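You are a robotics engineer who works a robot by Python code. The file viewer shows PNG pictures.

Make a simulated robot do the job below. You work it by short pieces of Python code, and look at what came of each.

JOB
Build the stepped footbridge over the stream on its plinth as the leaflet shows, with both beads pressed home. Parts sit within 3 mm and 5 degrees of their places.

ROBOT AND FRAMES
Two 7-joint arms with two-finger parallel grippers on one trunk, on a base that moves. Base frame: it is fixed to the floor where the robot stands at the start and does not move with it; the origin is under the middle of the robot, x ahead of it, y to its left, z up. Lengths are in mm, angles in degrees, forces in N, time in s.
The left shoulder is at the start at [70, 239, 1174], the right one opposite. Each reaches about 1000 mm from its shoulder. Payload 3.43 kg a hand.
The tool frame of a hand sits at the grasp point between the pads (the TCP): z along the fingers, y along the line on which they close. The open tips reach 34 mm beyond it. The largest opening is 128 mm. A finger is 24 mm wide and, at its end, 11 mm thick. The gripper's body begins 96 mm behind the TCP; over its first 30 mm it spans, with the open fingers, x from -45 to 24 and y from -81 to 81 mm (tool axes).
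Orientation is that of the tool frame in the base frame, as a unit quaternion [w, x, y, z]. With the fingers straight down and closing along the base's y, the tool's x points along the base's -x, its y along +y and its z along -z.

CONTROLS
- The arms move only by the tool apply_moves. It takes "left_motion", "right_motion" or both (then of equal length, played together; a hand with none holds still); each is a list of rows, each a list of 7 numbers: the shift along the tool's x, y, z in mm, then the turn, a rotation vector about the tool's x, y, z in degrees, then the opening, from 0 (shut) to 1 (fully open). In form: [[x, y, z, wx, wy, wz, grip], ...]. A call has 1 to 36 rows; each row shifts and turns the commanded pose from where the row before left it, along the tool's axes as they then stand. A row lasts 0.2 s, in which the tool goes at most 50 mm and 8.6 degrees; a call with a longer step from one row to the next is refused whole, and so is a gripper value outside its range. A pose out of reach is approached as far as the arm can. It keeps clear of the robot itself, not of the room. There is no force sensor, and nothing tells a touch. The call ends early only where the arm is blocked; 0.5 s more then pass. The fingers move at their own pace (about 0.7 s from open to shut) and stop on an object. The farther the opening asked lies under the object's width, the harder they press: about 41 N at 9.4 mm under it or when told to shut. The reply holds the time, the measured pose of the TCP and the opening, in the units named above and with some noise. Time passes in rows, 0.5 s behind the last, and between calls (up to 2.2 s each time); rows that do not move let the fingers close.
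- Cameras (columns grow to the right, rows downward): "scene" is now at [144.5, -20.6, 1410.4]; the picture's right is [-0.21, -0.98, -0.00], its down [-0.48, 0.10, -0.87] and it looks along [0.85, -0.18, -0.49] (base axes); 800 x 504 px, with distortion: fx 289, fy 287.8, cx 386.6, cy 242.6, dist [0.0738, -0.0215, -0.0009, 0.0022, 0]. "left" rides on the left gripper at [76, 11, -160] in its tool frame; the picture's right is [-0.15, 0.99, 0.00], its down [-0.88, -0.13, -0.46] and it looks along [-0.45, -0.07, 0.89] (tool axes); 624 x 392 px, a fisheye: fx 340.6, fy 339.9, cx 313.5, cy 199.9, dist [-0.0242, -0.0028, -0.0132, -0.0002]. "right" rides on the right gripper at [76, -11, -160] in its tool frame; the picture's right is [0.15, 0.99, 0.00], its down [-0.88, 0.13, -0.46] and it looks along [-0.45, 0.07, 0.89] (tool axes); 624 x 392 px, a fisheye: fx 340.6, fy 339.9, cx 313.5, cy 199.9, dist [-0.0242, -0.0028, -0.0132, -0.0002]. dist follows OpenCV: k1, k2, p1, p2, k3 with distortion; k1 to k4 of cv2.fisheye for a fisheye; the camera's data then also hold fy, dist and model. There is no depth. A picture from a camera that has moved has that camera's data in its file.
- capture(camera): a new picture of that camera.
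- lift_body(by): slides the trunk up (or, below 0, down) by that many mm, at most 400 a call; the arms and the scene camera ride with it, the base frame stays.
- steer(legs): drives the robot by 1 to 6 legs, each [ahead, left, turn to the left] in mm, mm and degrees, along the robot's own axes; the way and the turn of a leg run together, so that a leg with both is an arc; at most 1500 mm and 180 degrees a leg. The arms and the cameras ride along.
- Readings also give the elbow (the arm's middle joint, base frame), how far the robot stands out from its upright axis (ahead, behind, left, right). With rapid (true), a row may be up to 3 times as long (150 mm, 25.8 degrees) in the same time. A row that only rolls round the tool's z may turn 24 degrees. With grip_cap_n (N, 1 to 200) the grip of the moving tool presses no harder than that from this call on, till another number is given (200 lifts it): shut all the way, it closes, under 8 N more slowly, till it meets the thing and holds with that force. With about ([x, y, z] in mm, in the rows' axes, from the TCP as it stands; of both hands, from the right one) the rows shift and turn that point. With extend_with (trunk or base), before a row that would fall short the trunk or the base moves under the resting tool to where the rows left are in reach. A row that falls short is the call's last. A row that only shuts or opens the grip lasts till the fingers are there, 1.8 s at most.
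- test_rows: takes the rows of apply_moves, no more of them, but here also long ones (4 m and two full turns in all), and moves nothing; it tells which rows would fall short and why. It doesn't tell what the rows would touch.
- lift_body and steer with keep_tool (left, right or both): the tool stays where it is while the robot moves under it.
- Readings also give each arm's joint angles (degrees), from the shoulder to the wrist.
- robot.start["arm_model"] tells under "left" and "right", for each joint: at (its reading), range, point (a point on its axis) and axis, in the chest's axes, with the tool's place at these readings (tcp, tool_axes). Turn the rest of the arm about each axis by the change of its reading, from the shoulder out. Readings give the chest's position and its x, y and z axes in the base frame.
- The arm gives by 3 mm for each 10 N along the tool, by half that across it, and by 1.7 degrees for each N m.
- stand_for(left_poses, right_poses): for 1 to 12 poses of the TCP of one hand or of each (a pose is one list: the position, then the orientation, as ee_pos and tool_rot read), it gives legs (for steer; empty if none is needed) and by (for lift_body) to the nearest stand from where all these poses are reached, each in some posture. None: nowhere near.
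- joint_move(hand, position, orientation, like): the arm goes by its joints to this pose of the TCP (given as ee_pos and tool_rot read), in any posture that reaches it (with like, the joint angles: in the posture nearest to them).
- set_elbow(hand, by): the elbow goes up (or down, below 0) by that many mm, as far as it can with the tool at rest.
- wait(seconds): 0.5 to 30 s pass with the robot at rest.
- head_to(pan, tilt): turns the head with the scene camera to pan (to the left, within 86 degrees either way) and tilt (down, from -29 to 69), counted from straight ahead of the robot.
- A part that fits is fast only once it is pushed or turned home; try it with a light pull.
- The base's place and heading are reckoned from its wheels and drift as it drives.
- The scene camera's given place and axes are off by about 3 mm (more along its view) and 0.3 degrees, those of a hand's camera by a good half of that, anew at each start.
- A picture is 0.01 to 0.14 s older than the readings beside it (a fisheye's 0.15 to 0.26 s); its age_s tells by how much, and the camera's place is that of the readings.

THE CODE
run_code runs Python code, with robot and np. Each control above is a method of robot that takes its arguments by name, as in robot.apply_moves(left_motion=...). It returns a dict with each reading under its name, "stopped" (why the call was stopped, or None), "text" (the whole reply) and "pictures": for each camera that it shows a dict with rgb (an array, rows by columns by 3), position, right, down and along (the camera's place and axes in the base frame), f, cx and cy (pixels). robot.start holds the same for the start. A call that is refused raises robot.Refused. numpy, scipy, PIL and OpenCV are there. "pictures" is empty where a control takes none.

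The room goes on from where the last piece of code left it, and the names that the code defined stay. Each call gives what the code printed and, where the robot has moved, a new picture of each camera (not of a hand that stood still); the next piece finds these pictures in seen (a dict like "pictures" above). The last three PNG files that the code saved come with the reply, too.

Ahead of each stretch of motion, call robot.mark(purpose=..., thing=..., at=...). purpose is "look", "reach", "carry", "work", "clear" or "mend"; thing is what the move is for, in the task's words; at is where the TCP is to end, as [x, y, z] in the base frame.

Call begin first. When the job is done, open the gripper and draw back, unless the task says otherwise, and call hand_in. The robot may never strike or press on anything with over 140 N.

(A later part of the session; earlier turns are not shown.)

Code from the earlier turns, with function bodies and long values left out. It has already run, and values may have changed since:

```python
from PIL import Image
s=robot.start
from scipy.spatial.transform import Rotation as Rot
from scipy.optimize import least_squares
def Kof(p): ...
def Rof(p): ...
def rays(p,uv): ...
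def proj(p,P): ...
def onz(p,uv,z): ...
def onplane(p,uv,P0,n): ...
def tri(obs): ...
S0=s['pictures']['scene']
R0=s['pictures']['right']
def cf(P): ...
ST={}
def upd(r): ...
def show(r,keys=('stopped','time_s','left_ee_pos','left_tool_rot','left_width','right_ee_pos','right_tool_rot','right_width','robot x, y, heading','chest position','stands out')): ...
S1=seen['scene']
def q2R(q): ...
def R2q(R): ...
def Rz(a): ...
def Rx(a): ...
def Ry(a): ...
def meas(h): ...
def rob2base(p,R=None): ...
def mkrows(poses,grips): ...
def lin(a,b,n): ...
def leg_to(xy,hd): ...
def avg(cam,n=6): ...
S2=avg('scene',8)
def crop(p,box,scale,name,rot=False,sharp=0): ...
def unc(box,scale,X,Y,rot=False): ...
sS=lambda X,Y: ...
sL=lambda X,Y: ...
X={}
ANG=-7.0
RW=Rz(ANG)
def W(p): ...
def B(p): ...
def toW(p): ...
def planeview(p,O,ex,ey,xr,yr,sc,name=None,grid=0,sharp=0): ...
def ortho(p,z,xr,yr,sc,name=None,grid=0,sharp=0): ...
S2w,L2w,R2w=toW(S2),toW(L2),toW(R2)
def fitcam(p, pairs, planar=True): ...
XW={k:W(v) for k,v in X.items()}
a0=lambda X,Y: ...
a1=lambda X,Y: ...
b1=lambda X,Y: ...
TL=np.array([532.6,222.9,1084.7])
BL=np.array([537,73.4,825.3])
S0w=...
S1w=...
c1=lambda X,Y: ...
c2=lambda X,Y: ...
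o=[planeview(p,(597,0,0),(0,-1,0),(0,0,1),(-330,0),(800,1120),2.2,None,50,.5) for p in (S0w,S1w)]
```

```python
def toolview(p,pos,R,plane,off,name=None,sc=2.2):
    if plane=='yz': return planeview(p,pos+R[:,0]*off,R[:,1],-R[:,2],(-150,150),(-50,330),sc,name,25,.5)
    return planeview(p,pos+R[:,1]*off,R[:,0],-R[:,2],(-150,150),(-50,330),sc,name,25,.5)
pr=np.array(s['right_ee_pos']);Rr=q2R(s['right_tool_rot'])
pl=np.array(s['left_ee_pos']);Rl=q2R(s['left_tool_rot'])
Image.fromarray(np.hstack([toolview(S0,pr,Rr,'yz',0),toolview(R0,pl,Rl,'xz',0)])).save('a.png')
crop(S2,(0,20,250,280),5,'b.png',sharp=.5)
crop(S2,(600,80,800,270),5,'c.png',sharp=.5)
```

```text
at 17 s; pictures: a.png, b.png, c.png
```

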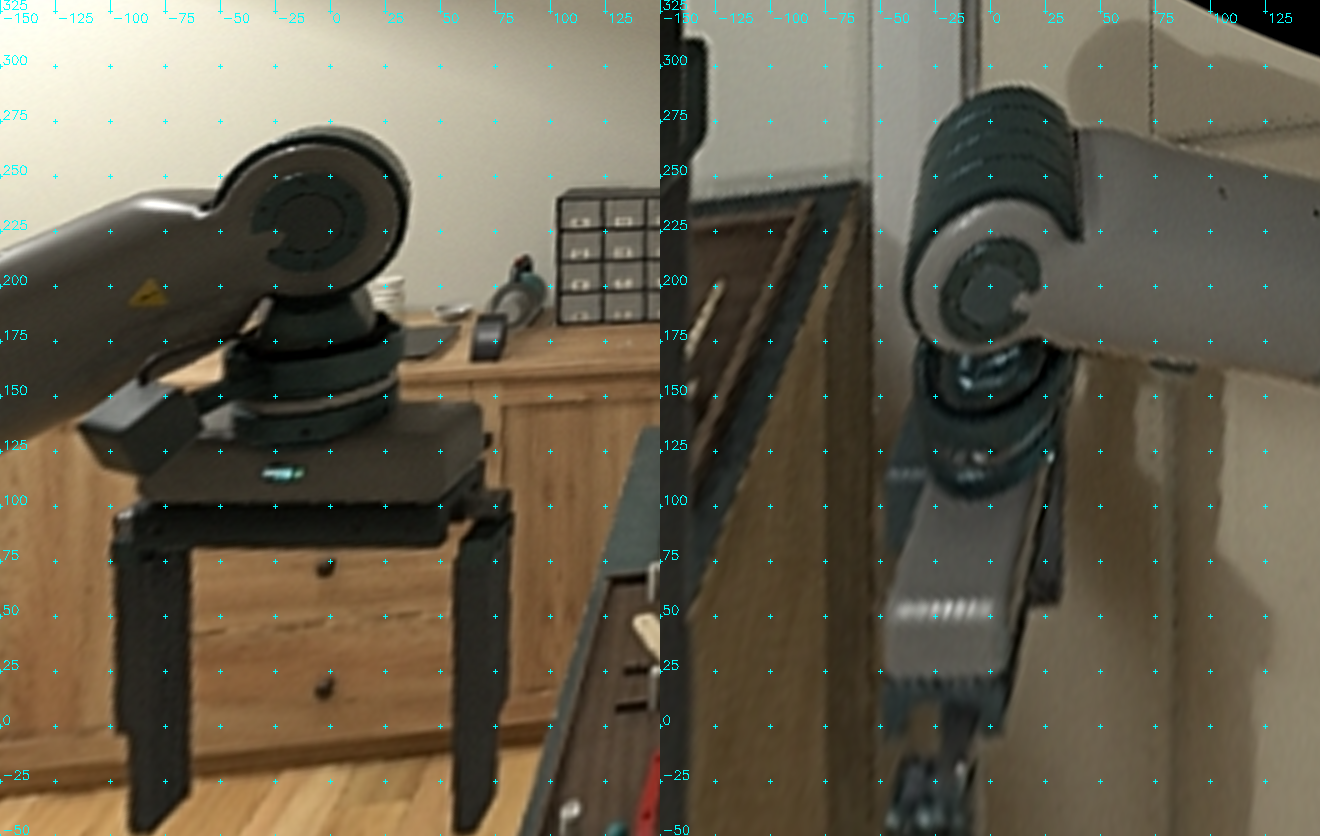

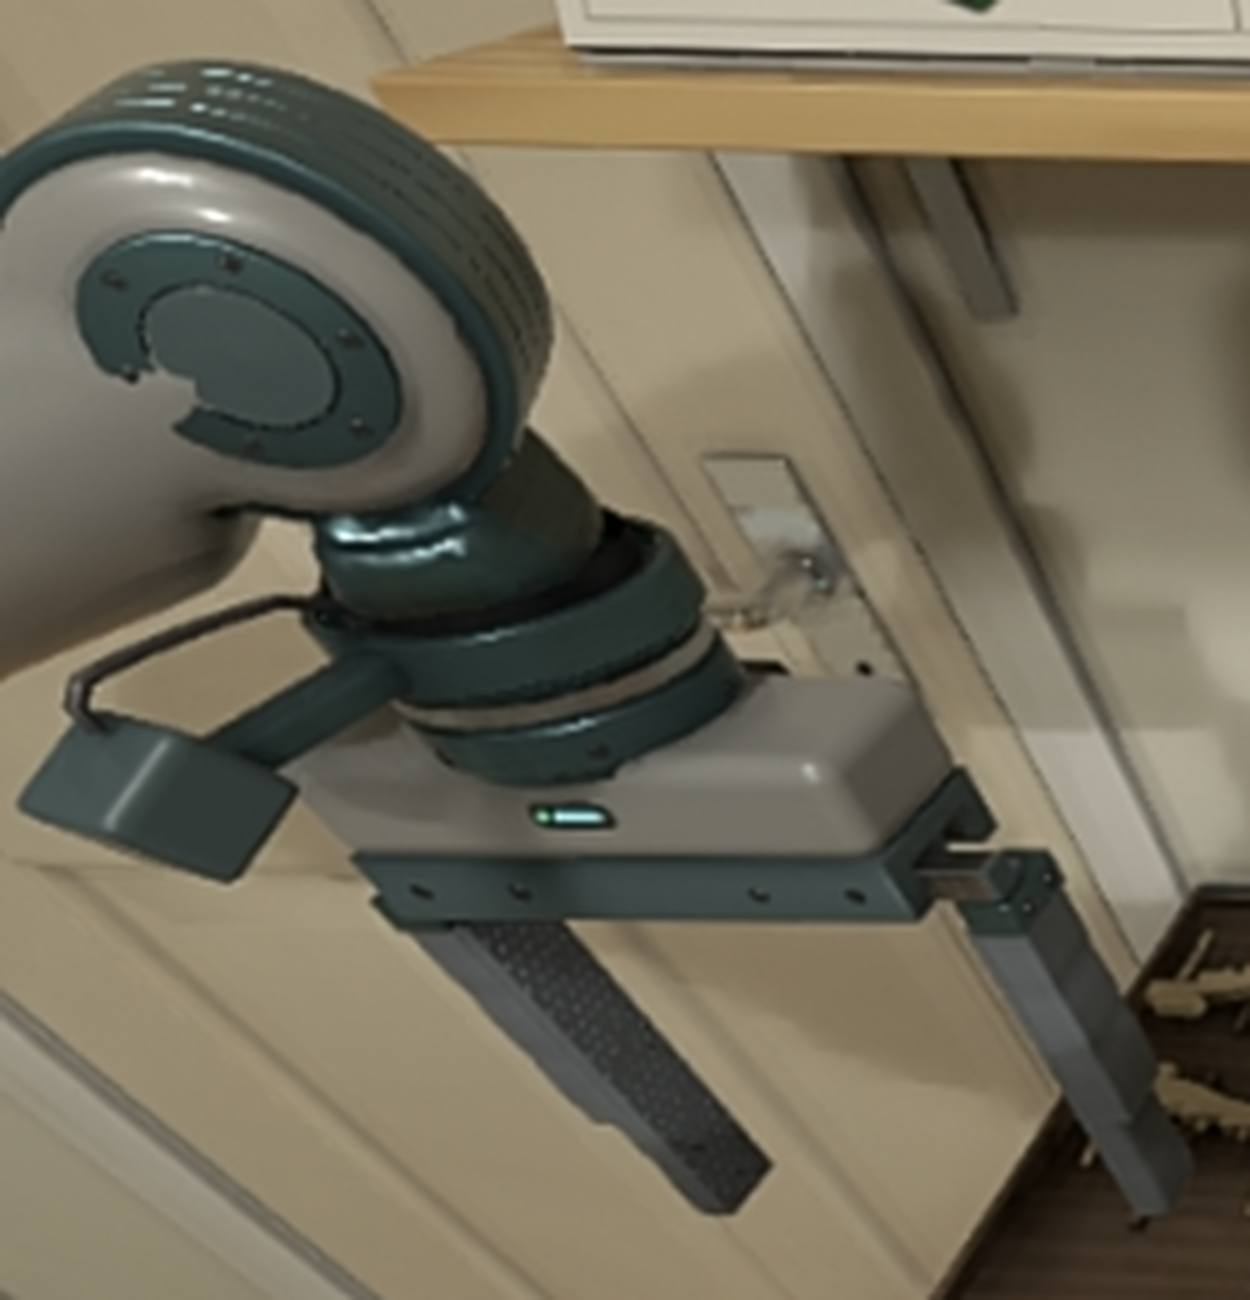

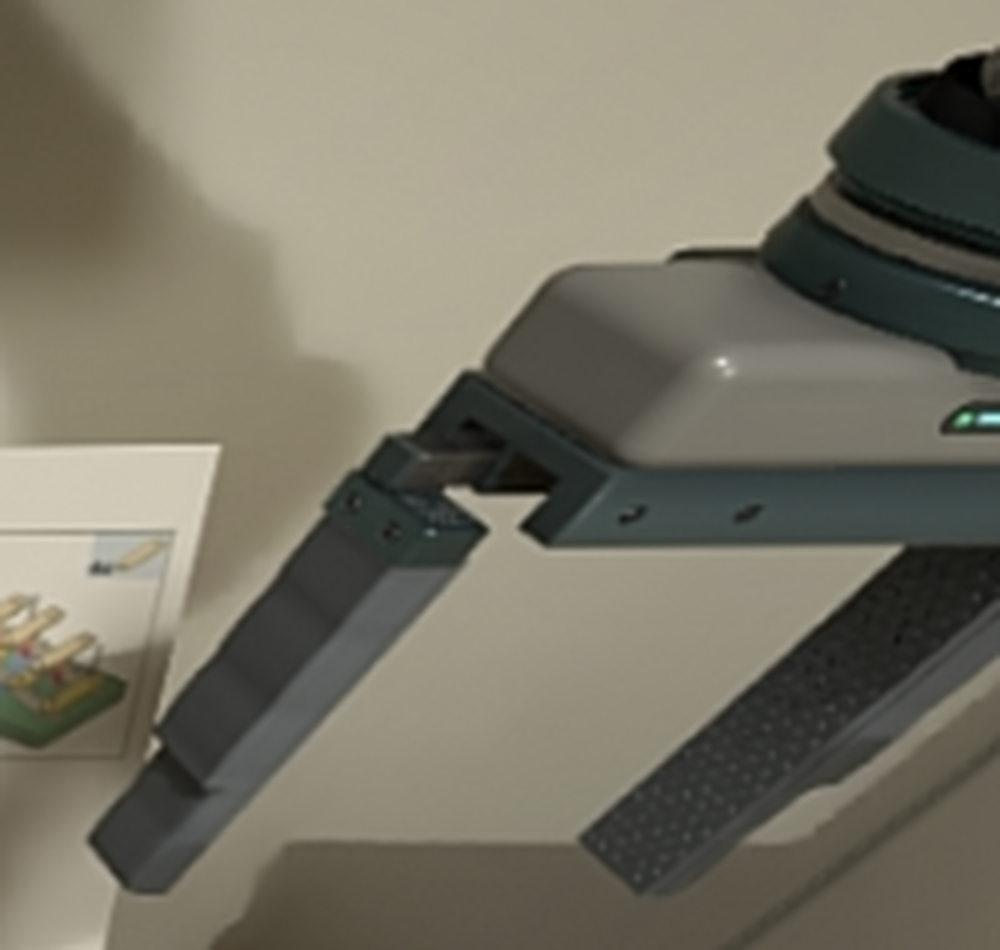

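```python
def fl(p): return [round(float(x),1) for x in p]
def mark(purpose,thing,pw): robot.mark(purpose=purpose,thing=thing,at=fl(B(pw)))
def poseW(h):
    p,R=meas(h); return W(p),RW.T@R
def robW():
    x,y,a=ST['robot x, y, heading']; return np.r_[W([x,y,0])[:2],a-ANG]
def rep(r=None):
    if r is not None and r.get('stopped'): print('STOPPED',r['stopped'])
    for h in('left','right'):
        p,R=poseW(h); print(h,p,'z',R[:,2],'x',R[:,0],'w',ST[h+'_width'],'elb',W(ST[h+'_elbow']),ST[h+'_joint angles'])
    print('t',ST['time_s'],'robot',robW(),'chest z',ST['chest position'][2])
mark('reach','the leaflet that blocks the plinth',(1220,55,1083))
lg=leg_to(B([800,-400,0]),90+ANG);print(lg)
r=upd(robot.steer(legs=[lg]));rep(r)
r=upd(robot.head_to(pan=-35,tilt=42));rep(r)
```

```text
[-0.22588944593625174, -305.8258492892917, -1.2000000000000028]
left [ 472.79   70.85 1048.7 ] z [-0.  0. -1.] x [-0.01 -1.   -0.  ] w 128.0 elb [ 197.95 -106.47 1193.5 ] [92.6, 62.6, -73.2, 124.0, 101.8, -105.0, 62.9]
right [1232.41   45.73 1081.7 ] z [-0. -0. -1.] x [-0.01 -1.    0.  ] w 127.9 elb [1445.24 -193.41 1210.9 ] [103.0, 74.4, -80.2, 119.9, -75.4, 107.3, -131.9]
t 19.3 robot [ 806.9  -398.64   89.7 ] chest z 1173.6
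left [ 471.29   71.57 1048.9 ] z [-0.  0. -1.] x [-0.01 -1.   -0.  ] w 128.0 elb [ 197.95 -106.47 1193.5 ] [92.6, 62.7, -73.2, 124.0, 101.8, -104.9, 62.9]
right [1231.19   47.5  1081.5 ] z [-0. -0. -1.] x [-0. -1.  0.] w 127.9 elb [1445.24 -193.41 1210.9 ] [103.0, 74.4, -80.2, 119.9, -75.4, 107.3, -131.9]
t 20.7 robot [ 806.81 -398.75   89.8 ] chest z 1172.7
at 21 s; pictures: scene, right, left
```

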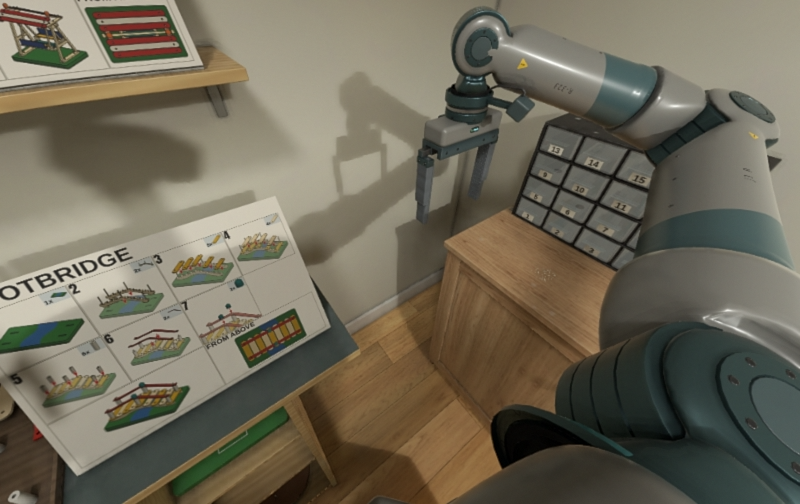

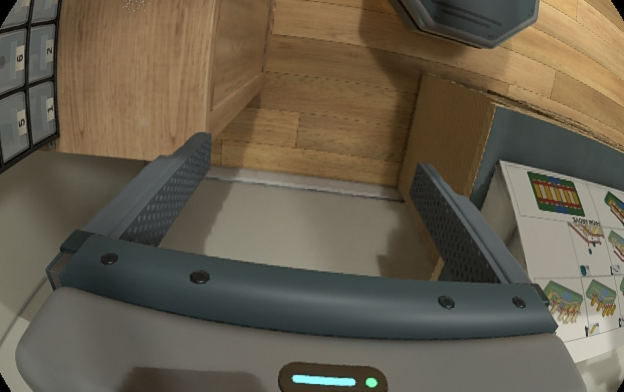

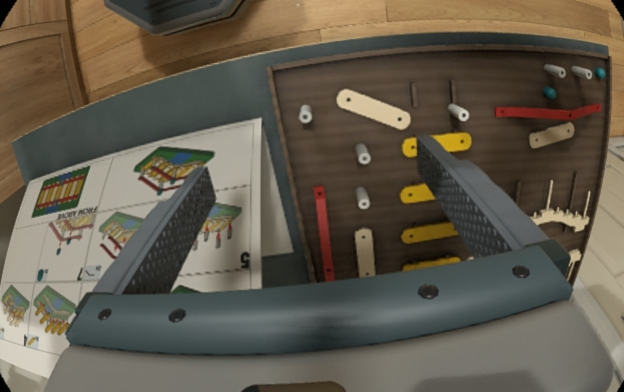

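```python
S3,R3,L3=[toW(avg(c,5)) for c in('scene','right','left')]
o=[ortho(p,808,(1330,1780),(-420,220),1.1,None,50,.5) for p in (S1w,S3,R3)]
Image.fromarray(np.hstack(o)).save('a.png')
print('sideboard corner',tri([(S3,(444.5,243)),(S2w,(782,293)),(S1w,a1(1020,298))]))
dS=np.array([0,.5,.866]);nB=np.array([0,-.866,.5])
o=[planeview(p,(0,74,825),(1,0,0),dS,(500,1000),(-30,330),1.5,None,50,.5) for p in (S2w,S3,R3,L3)]
Image.fromarray(np.vstack([np.hstack(o[:2]),np.hstack(o[2:])])).save('b.png')
crop(S3,(0,190,340,480),4.4,'c.png',sharp=.7)
```

```text
sideboard corner (array([1361.39,  146.36,  813.61]), [array([-0.6, -1.9]), array([-1.6,  2.2]), array([ 0.3, -0.2])])
at 21 s; pictures: a.png, b.png, c.png
```

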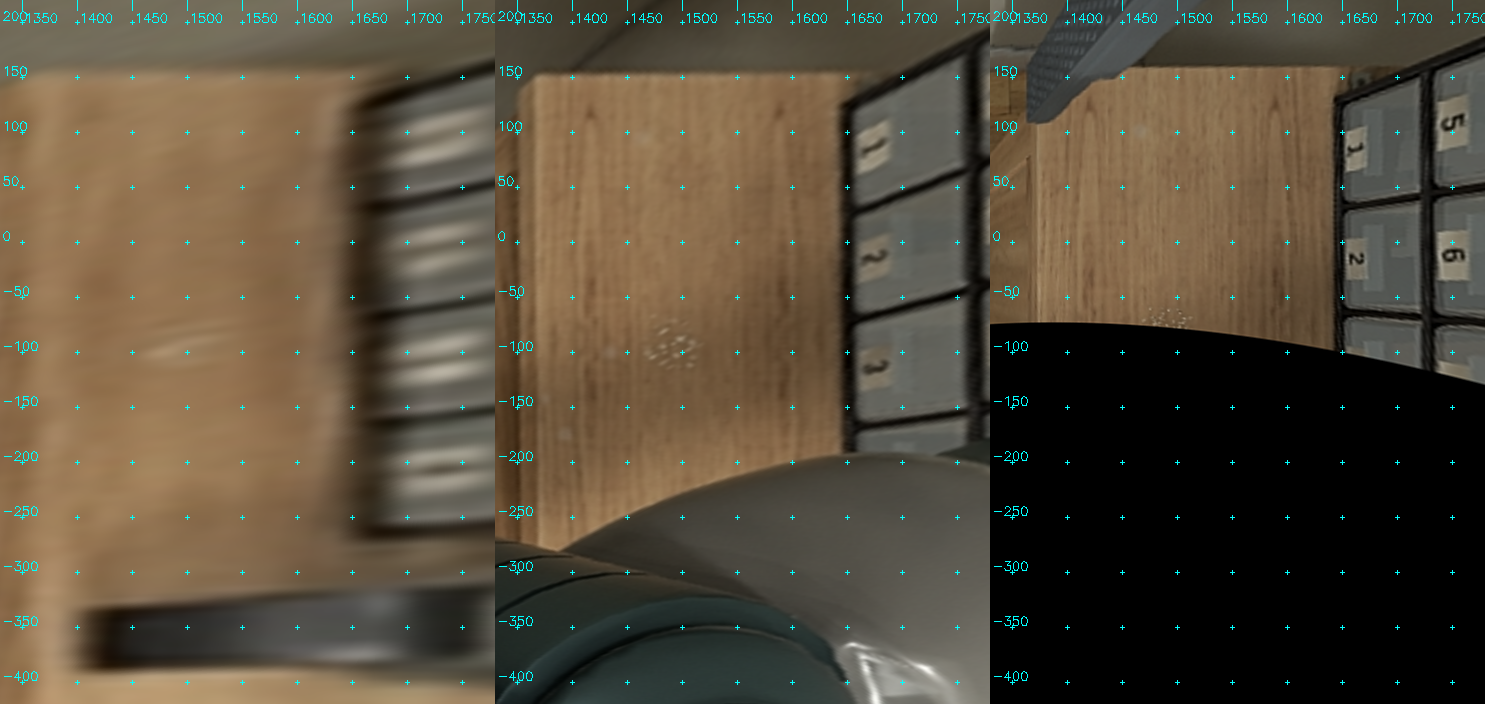

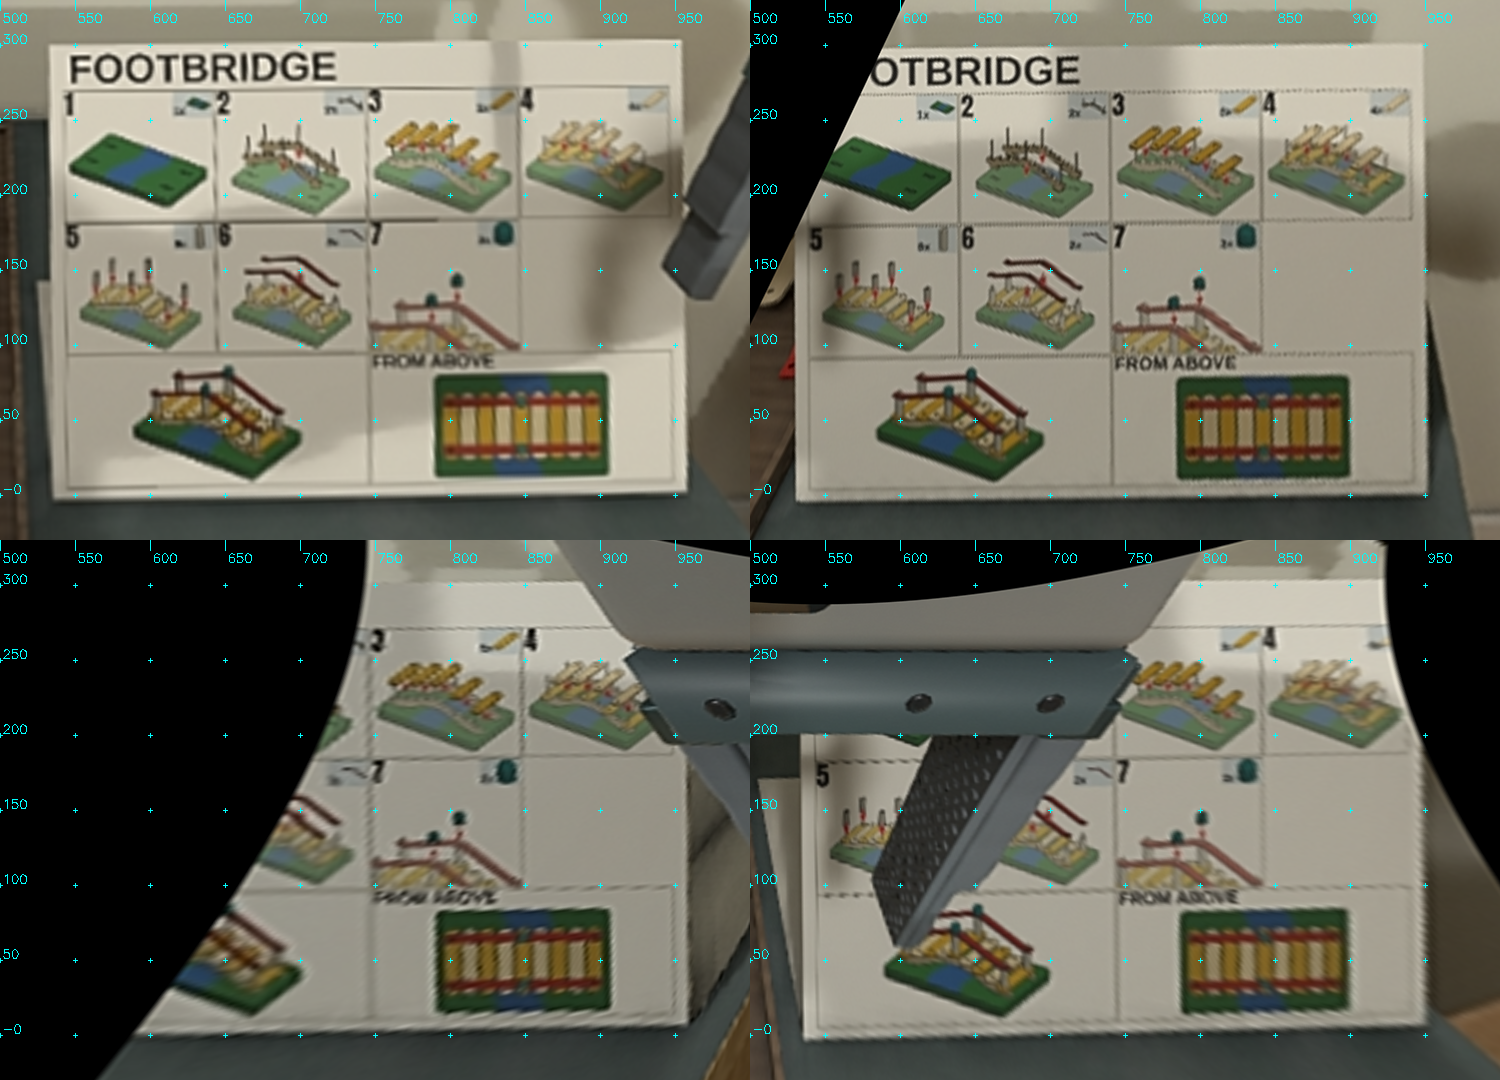

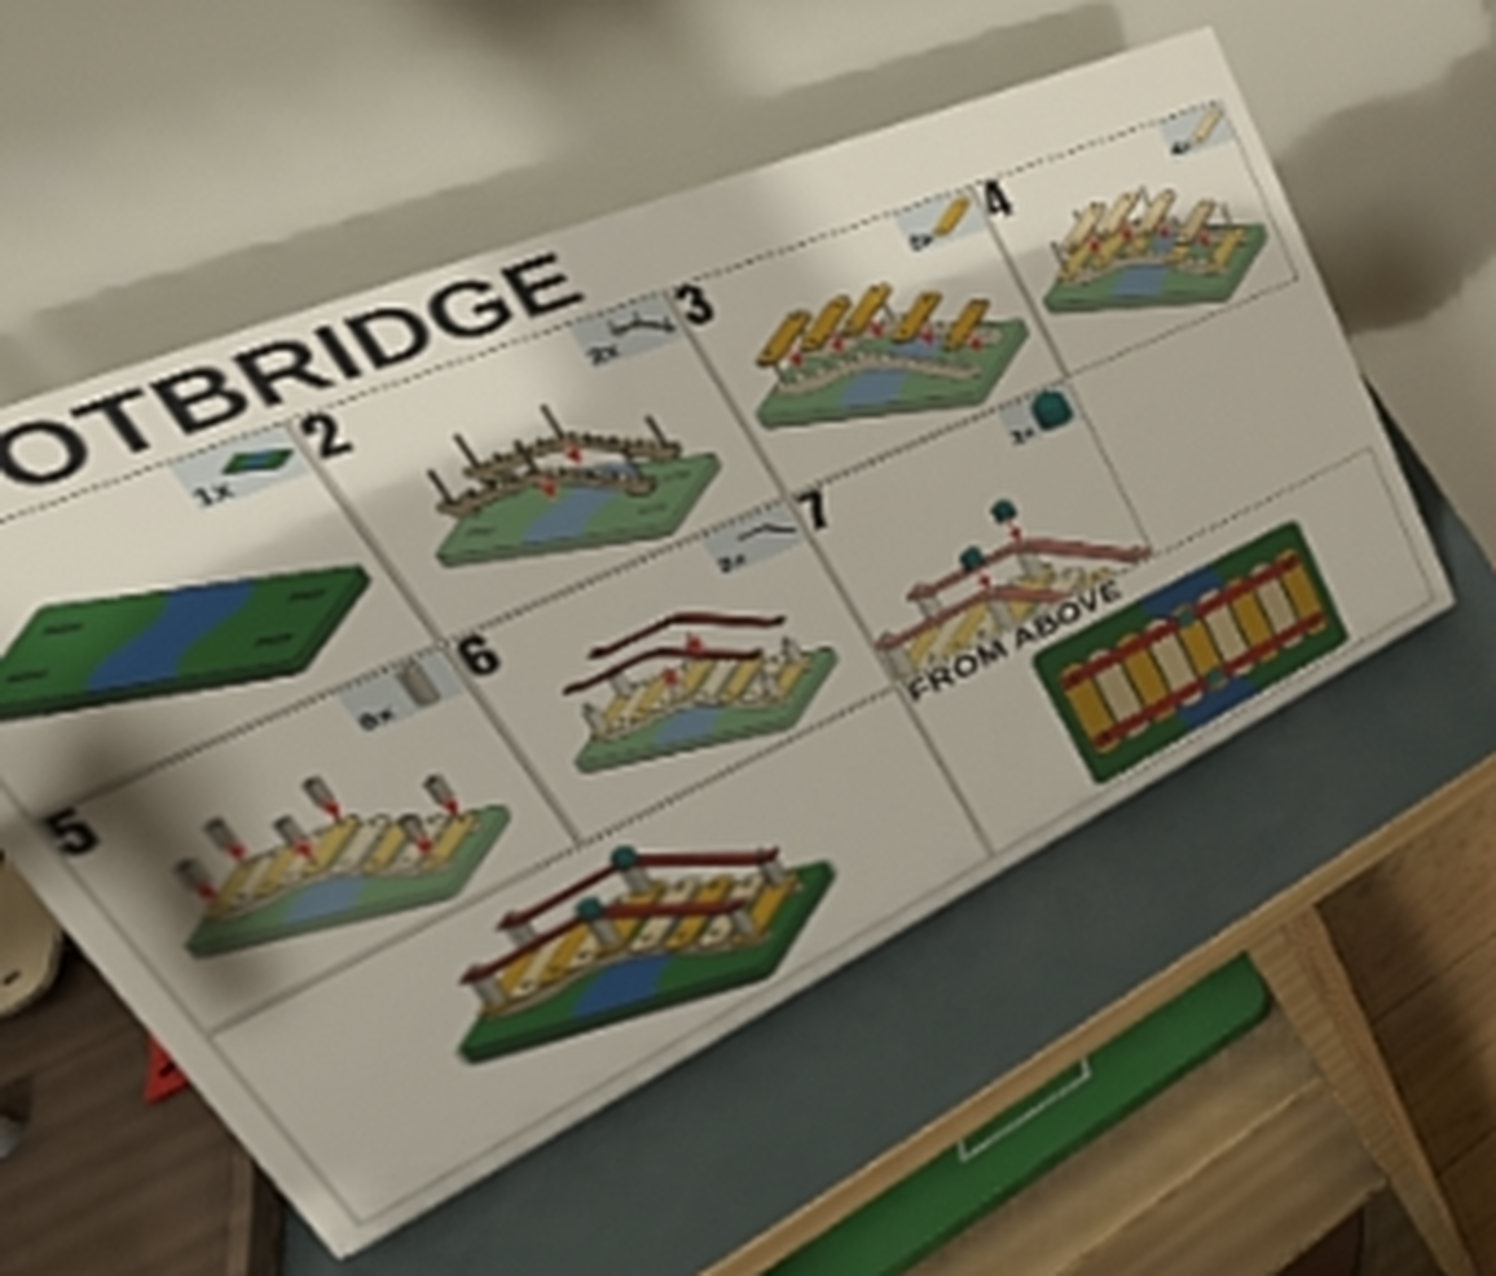

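```python
AM=s['arm_model']
def chestW():
    return W(ST['chest position']),RW.T@np.array(ST['chest axes']).T
def fk(h,q,ch=None):
    m=AM[h]; Rc=np.eye(3); tc=np.zeros(3); pts=[];axs=[]
    for i in range(7):
        a=np.array(m['axis'][i]);a/=np.linalg.norm(a);p=np.array(m['point'][i])
        pts.append(Rc@p+tc);axs.append(Rc@a)
        R=Rot.from_rotvec(a*np.radians(q[i]-m['at'][i])).as_matrix()
        tc=tc+Rc@(p-R@p);Rc=Rc@R
    P=Rc@np.array(m['tcp'])+tc; R=Rc@np.array(m['tool_axes']).T
    c,C=ch or chestW()
    return C@P+c,C@R,np.array(pts)@C.T+c,np.array(axs)@C.T
def ik(h,q,P,R,ch=None,it=40):
    q=np.array(q,float);rg=np.array(AM[h]['range'])
    for k in range(it):
        p,Rr,pts,axs=fk(h,q,ch)
        e=np.r_[P-p,Rot.from_matrix(R@Rr.T).as_rotvec()*300]
        if np.linalg.norm(e)<.3:break
        J=np.array([np.r_[np.cross(a,p-o),a*300] for a,o in zip(axs,pts)]).T
        w=np.clip(np.minimum(q-rg[:,0],rg[:,1]-q)/25,.03,1)
        dq=w*(J.T@np.linalg.solve((J*w)@J.T+100*np.eye(6),e))
        dq*=min(1,.3/np.abs(dq).max()); q=np.clip(q+np.degrees(dq),rg[:,0],rg[:,1])
    return q,np.linalg.norm(e),pts
def sim(h,poses,q=None,ch=None,every=3):
    q=ST[h+'_joint angles'] if q is None else q
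    for i,(P,R) in enumerate(poses):
        q,e,pts=ik(h,q,P,R,ch)
        if i%every==0 or i==len(poses)-1 or e>2: print(i,np.round(P),'q',np.round(q),'e %.1f'%e,'elb',np.round(pts[3]),'wr',np.round(pts[5]))
    return q
def plan(start,wps,g0,win=1.6):
    """wps: dicts p,R,g(optional),v (mm/row),w (deg/row). Returns poses and grips per row."""
    dt=.05;P=[start[0]];Q=[Rot.from_matrix(start[1]).as_quat()];G=[g0];cur=start;g=g0
    for wp in wps:
        p=np.array(wp.get('p',cur[0]),float);R=wp.get('R',cur[1]);g1=wp.get('g',g)
        rv=Rot.from_matrix(cur[1].T@R).as_rotvec();ang=np.degrees(np.linalg.norm(rv))
        T=max(np.linalg.norm(p-cur[0])/wp.get('v',44),ang/wp.get('w',8),wp.get('t',0),dt);n=int(np.ceil(T/dt))
        ts=np.arange(1,n+1)/n
        qs=(Rot.from_matrix(cur[1])*Rot.from_rotvec(ts[:,None]*rv)).as_quat()
        for t,q in zip(ts,qs):
            P.append(cur[0]+(p-cur[0])*t);Q.append(q if q@Q[-1]>0 else -q);G.append(g+(g1-g)*t)
        cur=(p,R);g=g1
    k=int(win/dt)
    def sm(A):
        A=np.array(A,float).reshape(len(A),-1);A=np.vstack([np.repeat(A[:1],k,0),A,np.repeat(A[-1:],k,0)])
        return np.stack([np.convolve(A[:,j],np.ones(k+1)/(k+1),'valid') for j in range(A.shape[1])],1)
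    P,Q,G=sm(P),sm(Q),sm(G)
    n=max(1,int(np.ceil((len(P)-1)*dt)));idx=np.round(np.linspace(0,len(P)-1,n+1)).astype(int)
    return [(P[i],Rot.from_quat(Q[i]).as_matrix()) for i in idx],[float(np.clip(G[i,0],0,1)) for i in idx[1:]]
GR={'left':1.,'right':1.}
def prep(left=None,right=None,win=1.6):
    out={}
    for h,w in(('left',left),('right',right)):
        if w: ps,gs=plan(poseW(h),w,GR[h],win); out[h]=(ps,mkrows(ps,gs))
    n=max(len(v[1]) for v in out.values())
    for h,(ps,rows) in out.items(): rows+=[[0.]*6+[rows[-1][6]] for _ in range(n-len(rows))]
    return out
def test(o):
    kw={}
    for h,(ps,rows) in o.items():
        if len(rows)>36:
            ps2=ps[::2]+[ps[-1]]; rows=mkrows(ps2,[rows[-1][6]]*len(ps2))
        kw[h+'_motion']=rows
    n=max(len(v) for v in kw.values())
    for k in kw: kw[k]=kw[k]+[[0.]*6+[kw[k][-1][6]]]*(n-len(kw[k]))
    t=robot.test_rows(**kw)['text'];print(len(next(iter(o.values()))[1]),'rows:',t);return t.startswith('every')
def run(o,quiet=False,**kw):
    n=len(next(iter(o.values()))[1])
    for i in range(0,n,36):
        r=upd(robot.apply_moves(**{h+'_motion':v[1][i:i+36] for h,v in o.items()},**kw))
        for h,v in o.items(): GR[h]=v[1][i:i+36][-1][6]
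        if r['stopped']:break
    if not quiet or r['stopped']: rep(r)
    return r
def Rzx(z,x):
    z=np.array(z,float);z/=np.linalg.norm(z);x=np.array(x,float);x=x-z*(x@z);x/=np.linalg.norm(x);return np.stack([x,np.cross(z,x),z],1)
for h in('left','right'): print(fk(h,ST[h+'_joint angles'])[0],poseW(h)[0])
ps=np.radians(60);eu=np.array([1.,0,0])
RL=Rzx(-(np.sin(ps)*eu+np.cos(ps)*dS),-np.cos(ps)*eu+np.sin(ps)*dS)
TOP=np.array([0,74,825])+302*dS-1.5*nB
Gl=TOP+eu*768-dS*2
print(Gl)
Rmid=Rzx((-.35,0,-.94),(-1,-.25,0))
o=prep(right=[dict(p=(1090,160,1120),R=Rmid,g=.7),dict(p=Gl+eu*130+dS*28,R=RL,g=.45)])
sim('right',o['right'][0]);test(o)
```

```text
[ 471.39   67.43 1050.68] [ 471.29   71.57 1048.9 ]
[1230.46   43.   1084.57] [1231.19   47.5  1081.5 ]
[ 768.    225.3  1084.05]
0 [1231.   47. 1081.] q [ 102.   74.  -80.  119.  -76.  107. -133.] e 0.1 elb [1444. -192. 1211.] wr [1231.   48. 1317.]
3 [1200.   72. 1090.] q [ 102.   69.  -81.  114.  -72.  106. -115.] e 0.0 elb [1430. -159. 1218.] wr [1218.   82. 1325.]
6 [1158.  106. 1101.] q [102.  64. -80. 108. -68. 102. -92.] e 0.0 elb [1411. -122. 1225.] wr [1202.  120. 1333.]
9 [1116.  140. 1113.] q [102.  59. -80. 103. -66.  96. -70.] e 0.0 elb [1393.  -95. 1230.] wr [1185.  148. 1339.]
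12 [1059.  173. 1118.] q [100.  53. -81.  97. -60.  90. -52.] e 0.0 elb [1367.  -60. 1228.] wr [1164.  190. 1329.]
15 [ 980.  205. 1113.] q [ 94.  46. -80.  86. -47.  84. -44.] e 0.0 elb [1327.  -15. 1202.] wr [1139.  255. 1280.]
18 [ 906.  236. 1109.] q [ 87.  39. -78.  79. -36.  75. -38.] e 0.0 elb [1289.   16. 1162.] wr [1107.  295. 1218.]
19 [ 898.  239. 1108.] q [ 86.  39. -77.  78. -35.  74. -37.] e 0.1 elb [1285.   19. 1157.] wr [1102.  298. 1210.]
19 rows: every row is in reach
at 21 s; pictures: scene
```

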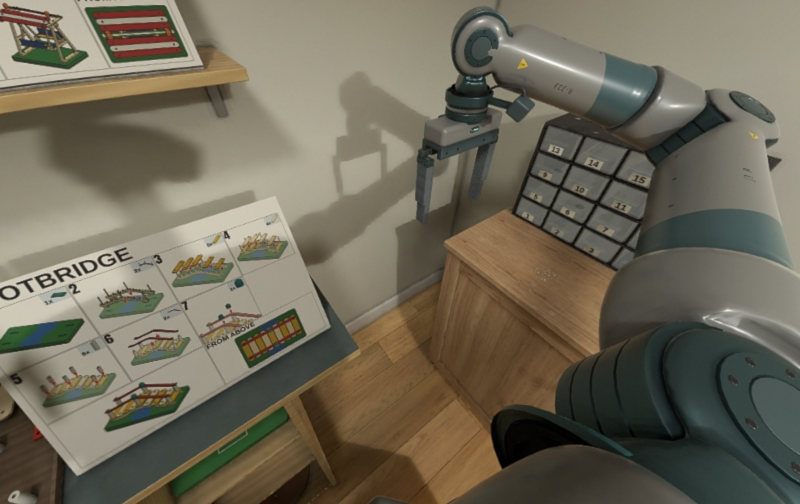

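```python
pre=Gl+eu*245+dS*8
o=prep(right=[dict(p=pre,R=RL,g=.45)])
sim('right',o['right'][0],every=5)
if test(o):
    mark('reach','the leaflet that blocks the plinth',pre); r=run(o)
```

```text
0 [1231.   47. 1081.] q [ 102.   74.  -80.  119.  -76.  107. -133.] e 0.1 elb [1444. -192. 1211.] wr [1231.   48. 1317.]
5 [1172.   97. 1084.] q [ 101.   61.  -85.  100.  -62.  109. -108.] e 0.0 elb [1401. -105. 1222.] wr [1216.  165. 1306.]
10 [1101.  156. 1087.] q [ 96.  52. -86.  81. -45. 104. -82.] e 0.0 elb [1358.  -46. 1206.] wr [1222.  258. 1262.]
15 [1030.  215. 1090.] q [ 91.  48. -86.  75. -30.  88. -55.] e 0.0 elb [1340.  -26. 1179.] wr [1222.  289. 1205.]
17 [1013.  229. 1091.] q [ 90.  48. -86.  75. -28.  82. -49.] e 0.2 elb [1340.  -26. 1174.] wr [1217.  288. 1193.]
17 rows: every row is in reach
left [ 470.88   71.62 1048.8 ] z [ 0. -0. -1.] x [-0.01 -1.    0.  ] w 128.0 elb [ 197.42 -104.62 1191.2 ] [92.9, 62.7, -73.0, 124.0, 102.2, -105.2, 63.0]
right [1012.11  229.25 1090.5 ] z [-0.87 -0.25 -0.43] x [-0.5   0.44  0.75] w 57.6 elb [1347.11  -27.63 1180.  ] [91.4, 49.0, -88.3, 77.2, -26.3, 80.5, -48.4]
t 25.0 robot [ 806.81 -398.75   89.8 ] chest z 1169.8
at 25 s; pictures: scene, right
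```

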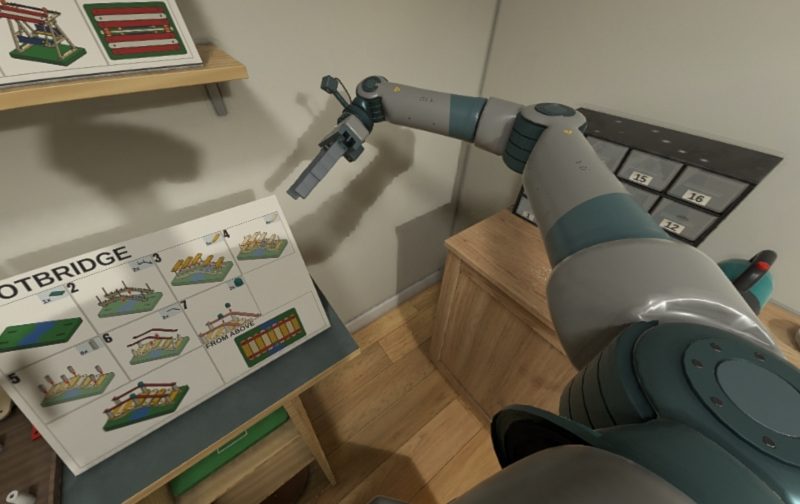

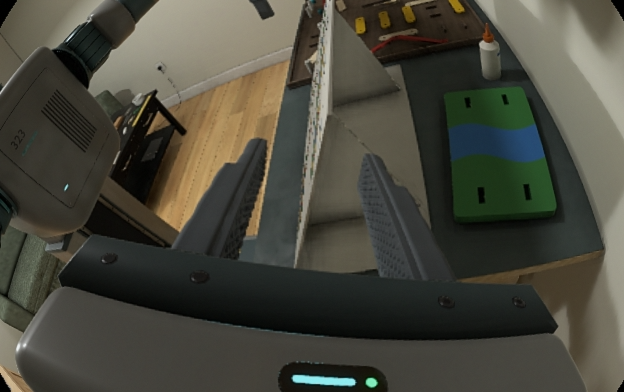

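```python
R4,S4=toW(avg('right',6)),toW(avg('scene',4))
crop(R4,(260,0,460,280),5,'a.png',sharp=.6)
crop(R4,(420,10,620,290),5,'b.png',sharp=.6)
ortho(R4,844,(560,1000),(250,520),3.2,'c.png',20,.5)
print('TR',tri([(R4,(329.5,113)),(S4,(275.5,196))]))
print('proj top edge',proj(R4,[TOP+eu*x for x in(533,600,743,890,953)]))
```

```text
TR (array([ 947.23,  229.46, 1081.17]), [array([-1.5,  5.3]), array([-1.9, -1. ])])
proj top edge [[334.82 -45.47]
 [333.94 -35.35]
 [331.1   -2.46]
 [325.14  66.38]
 [320.45 120.49]]
at 25 s; pictures: a.png, b.png, c.png
```

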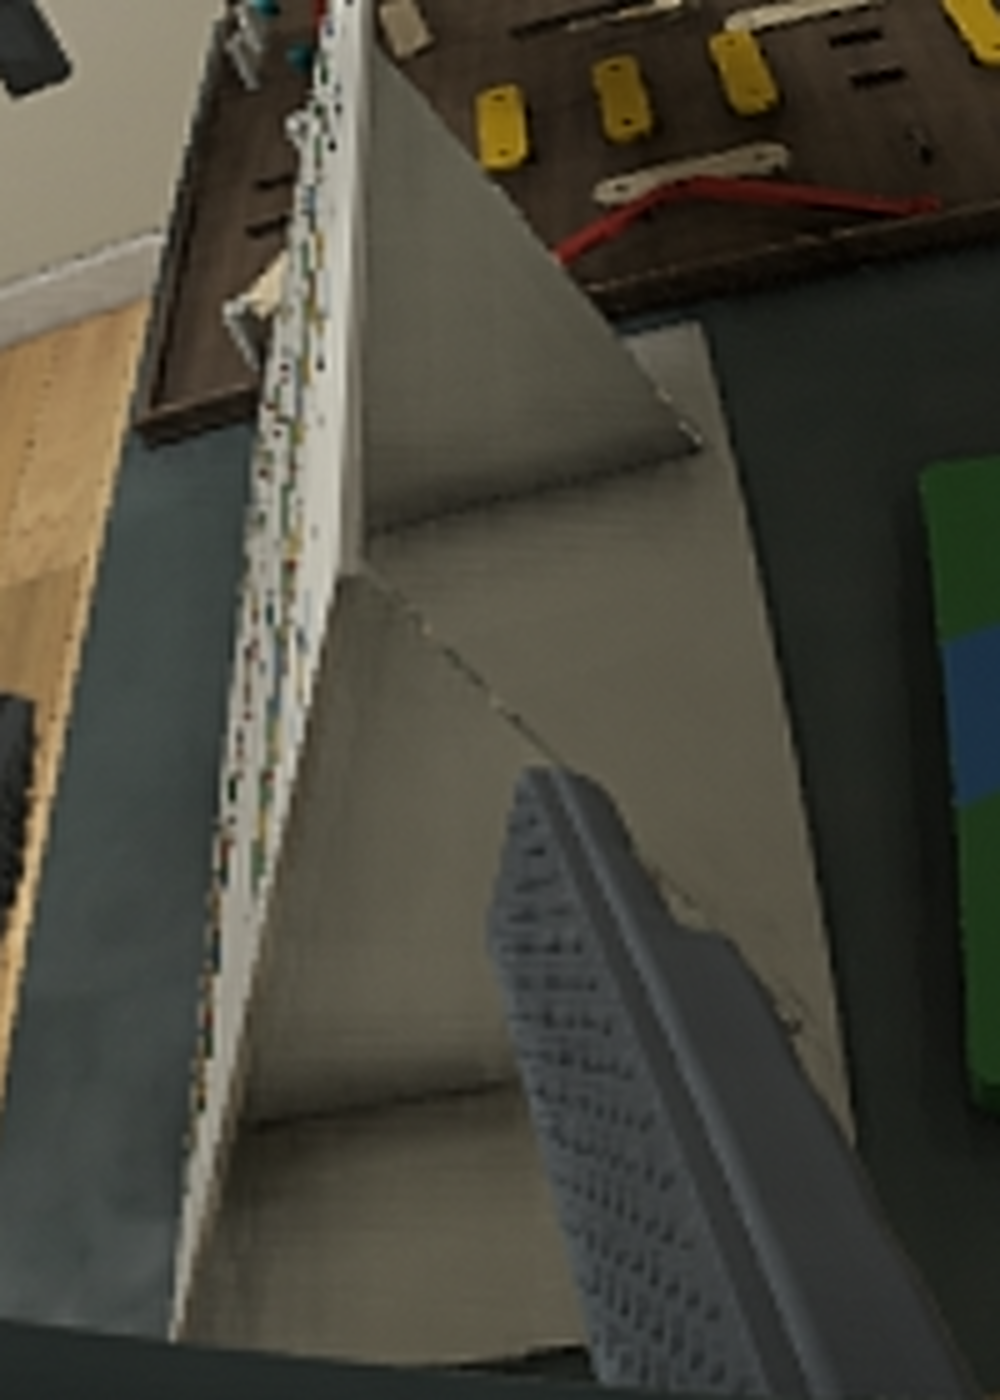

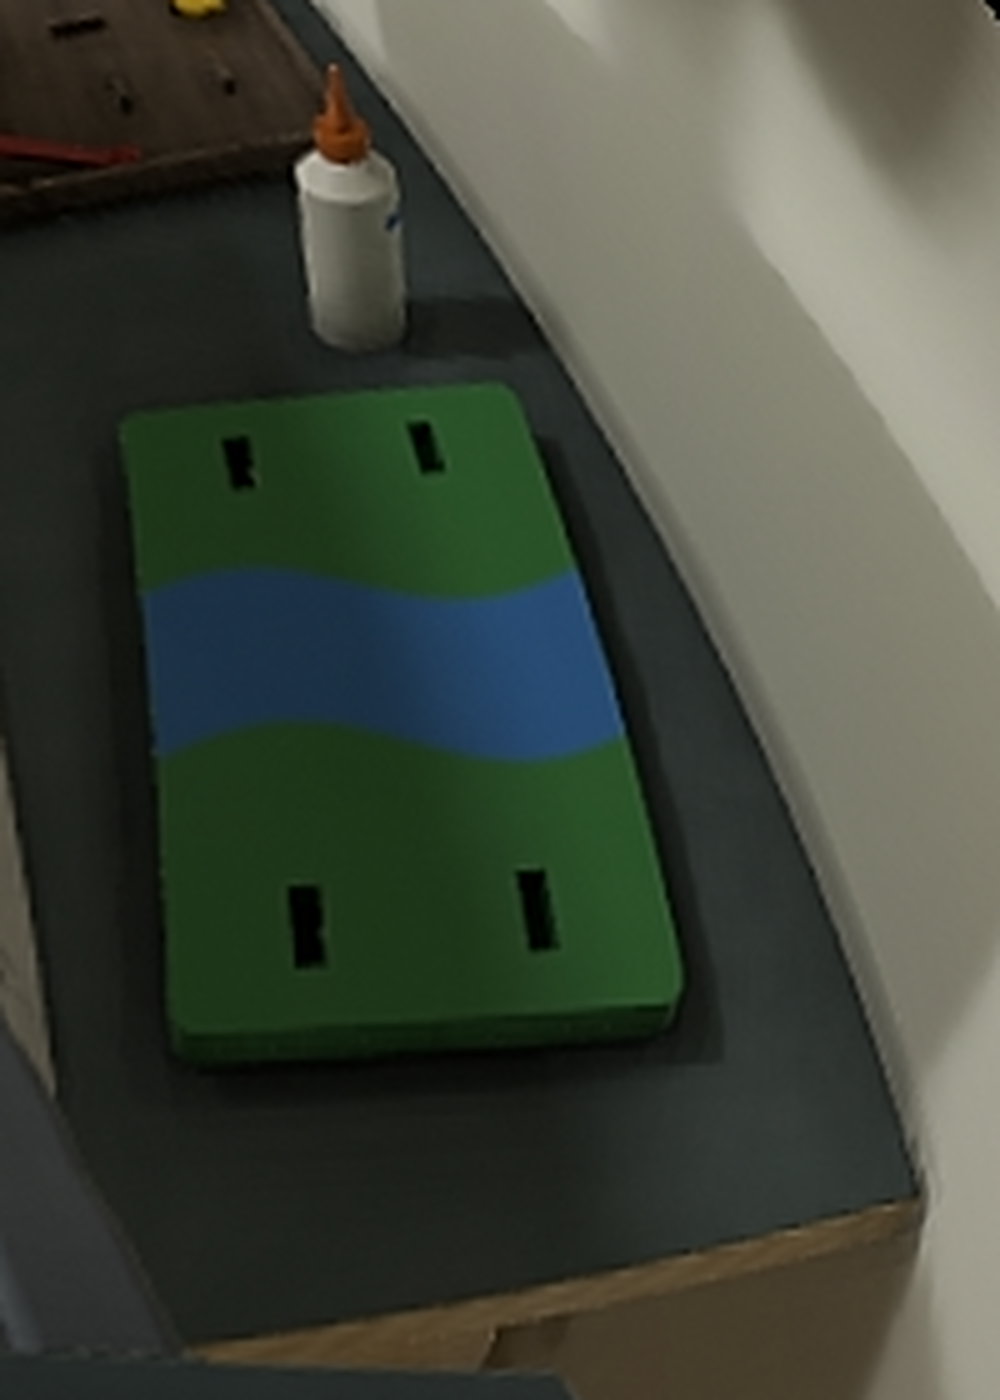

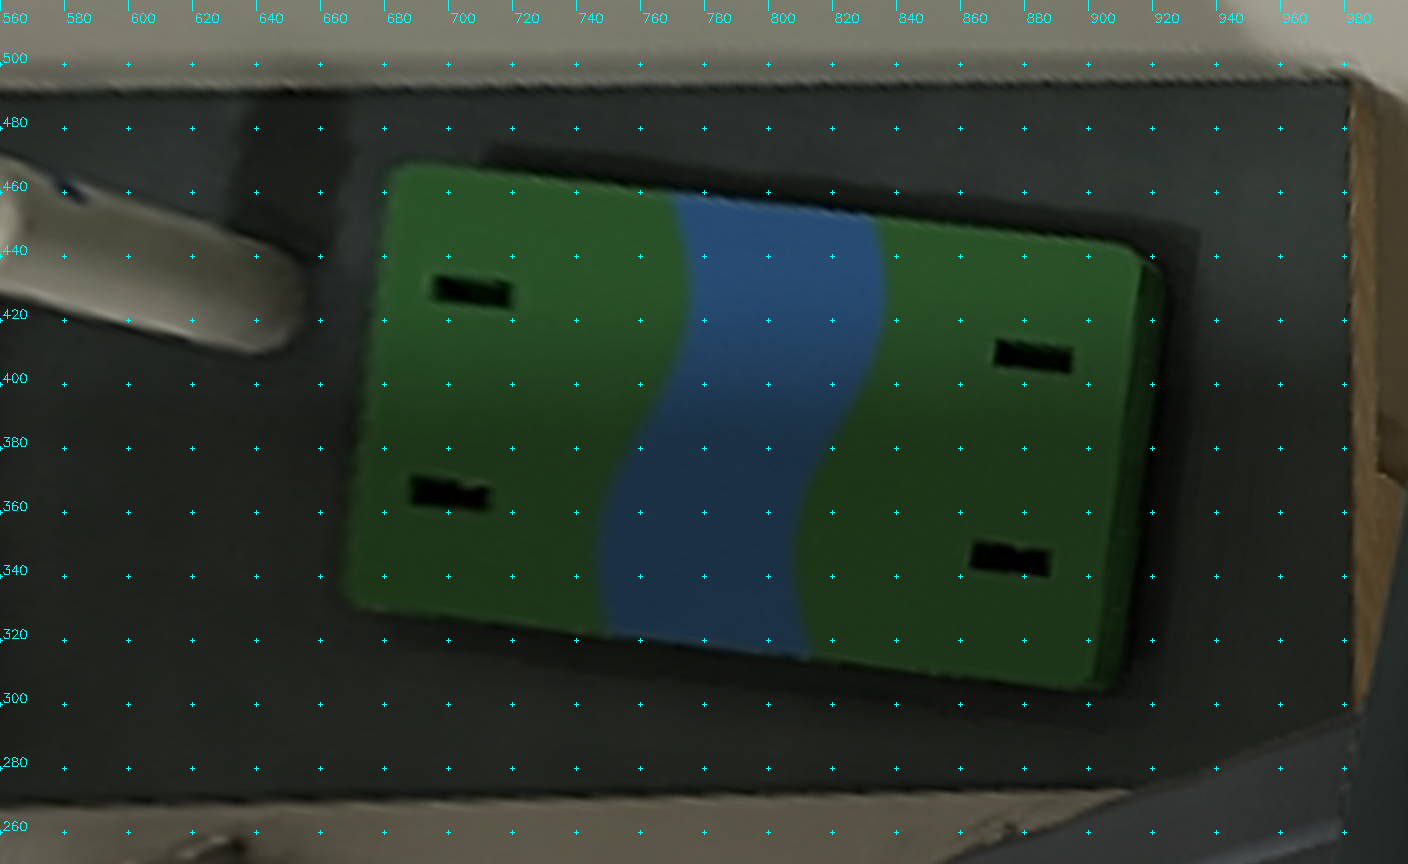

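```python
ra=lambda X,Y:unc((260,0,460,280),5,X,Y)
def bc(P): P=np.array(P)-TOP; return np.stack([P[...,0],P@dS,P@nB],-1)
print('far gusset',bc(onplane(R4,[ra(372,48)],(600,0,0),eu)),onz(R4,[ra(700,445),ra(370,530)],826))
print('near gusset',onz(R4,[ra(250,1130),ra(510,1080)],826))
print(bc(onplane(R4,[ra(365,572),ra(500,708),ra(800,1025)],(893,0,0),eu)))
print('top edge front/back',bc(onplane(R4,[ra(343,572),ra(361,572),ra(353,300),ra(368,300),ra(362,5),ra(375,5)],TOP,dS)))
print('right edge',bc(onplane(R4,[ra(339,580),ra(265,920),ra(180,1335)],(950,0,0),eu)))
crop(S4,(230,60,400,260),6,'a.png',sharp=.6)
```

```text
far gusset [600.   -78.73 -12.09] [[609.32 256.61 826.  ]
 [613.86 126.33 826.  ]]
near gusset [[870.8   98.41 826.  ]
 [866.89 178.02 826.  ]]
[[ 893.    -46.68  -13.51]
 [ 893.    -75.48  -43.93]
 [ 893.   -165.7  -140.05]]
top edge front/back [[945.67   0.    -4.72]
 [945.15   0.    -7.1 ]
 [878.93   0.    -3.57]
 [878.23  -0.    -5.99]
 [752.12  -0.    -1.28]
 [750.9    0.    -4.13]]
right edge [[ 950.      2.4    -4.02]
 [ 950.    -74.08   -3.62]
 [ 950.   -259.3    -3.78]]
at 25 s; pictures: a.png
```

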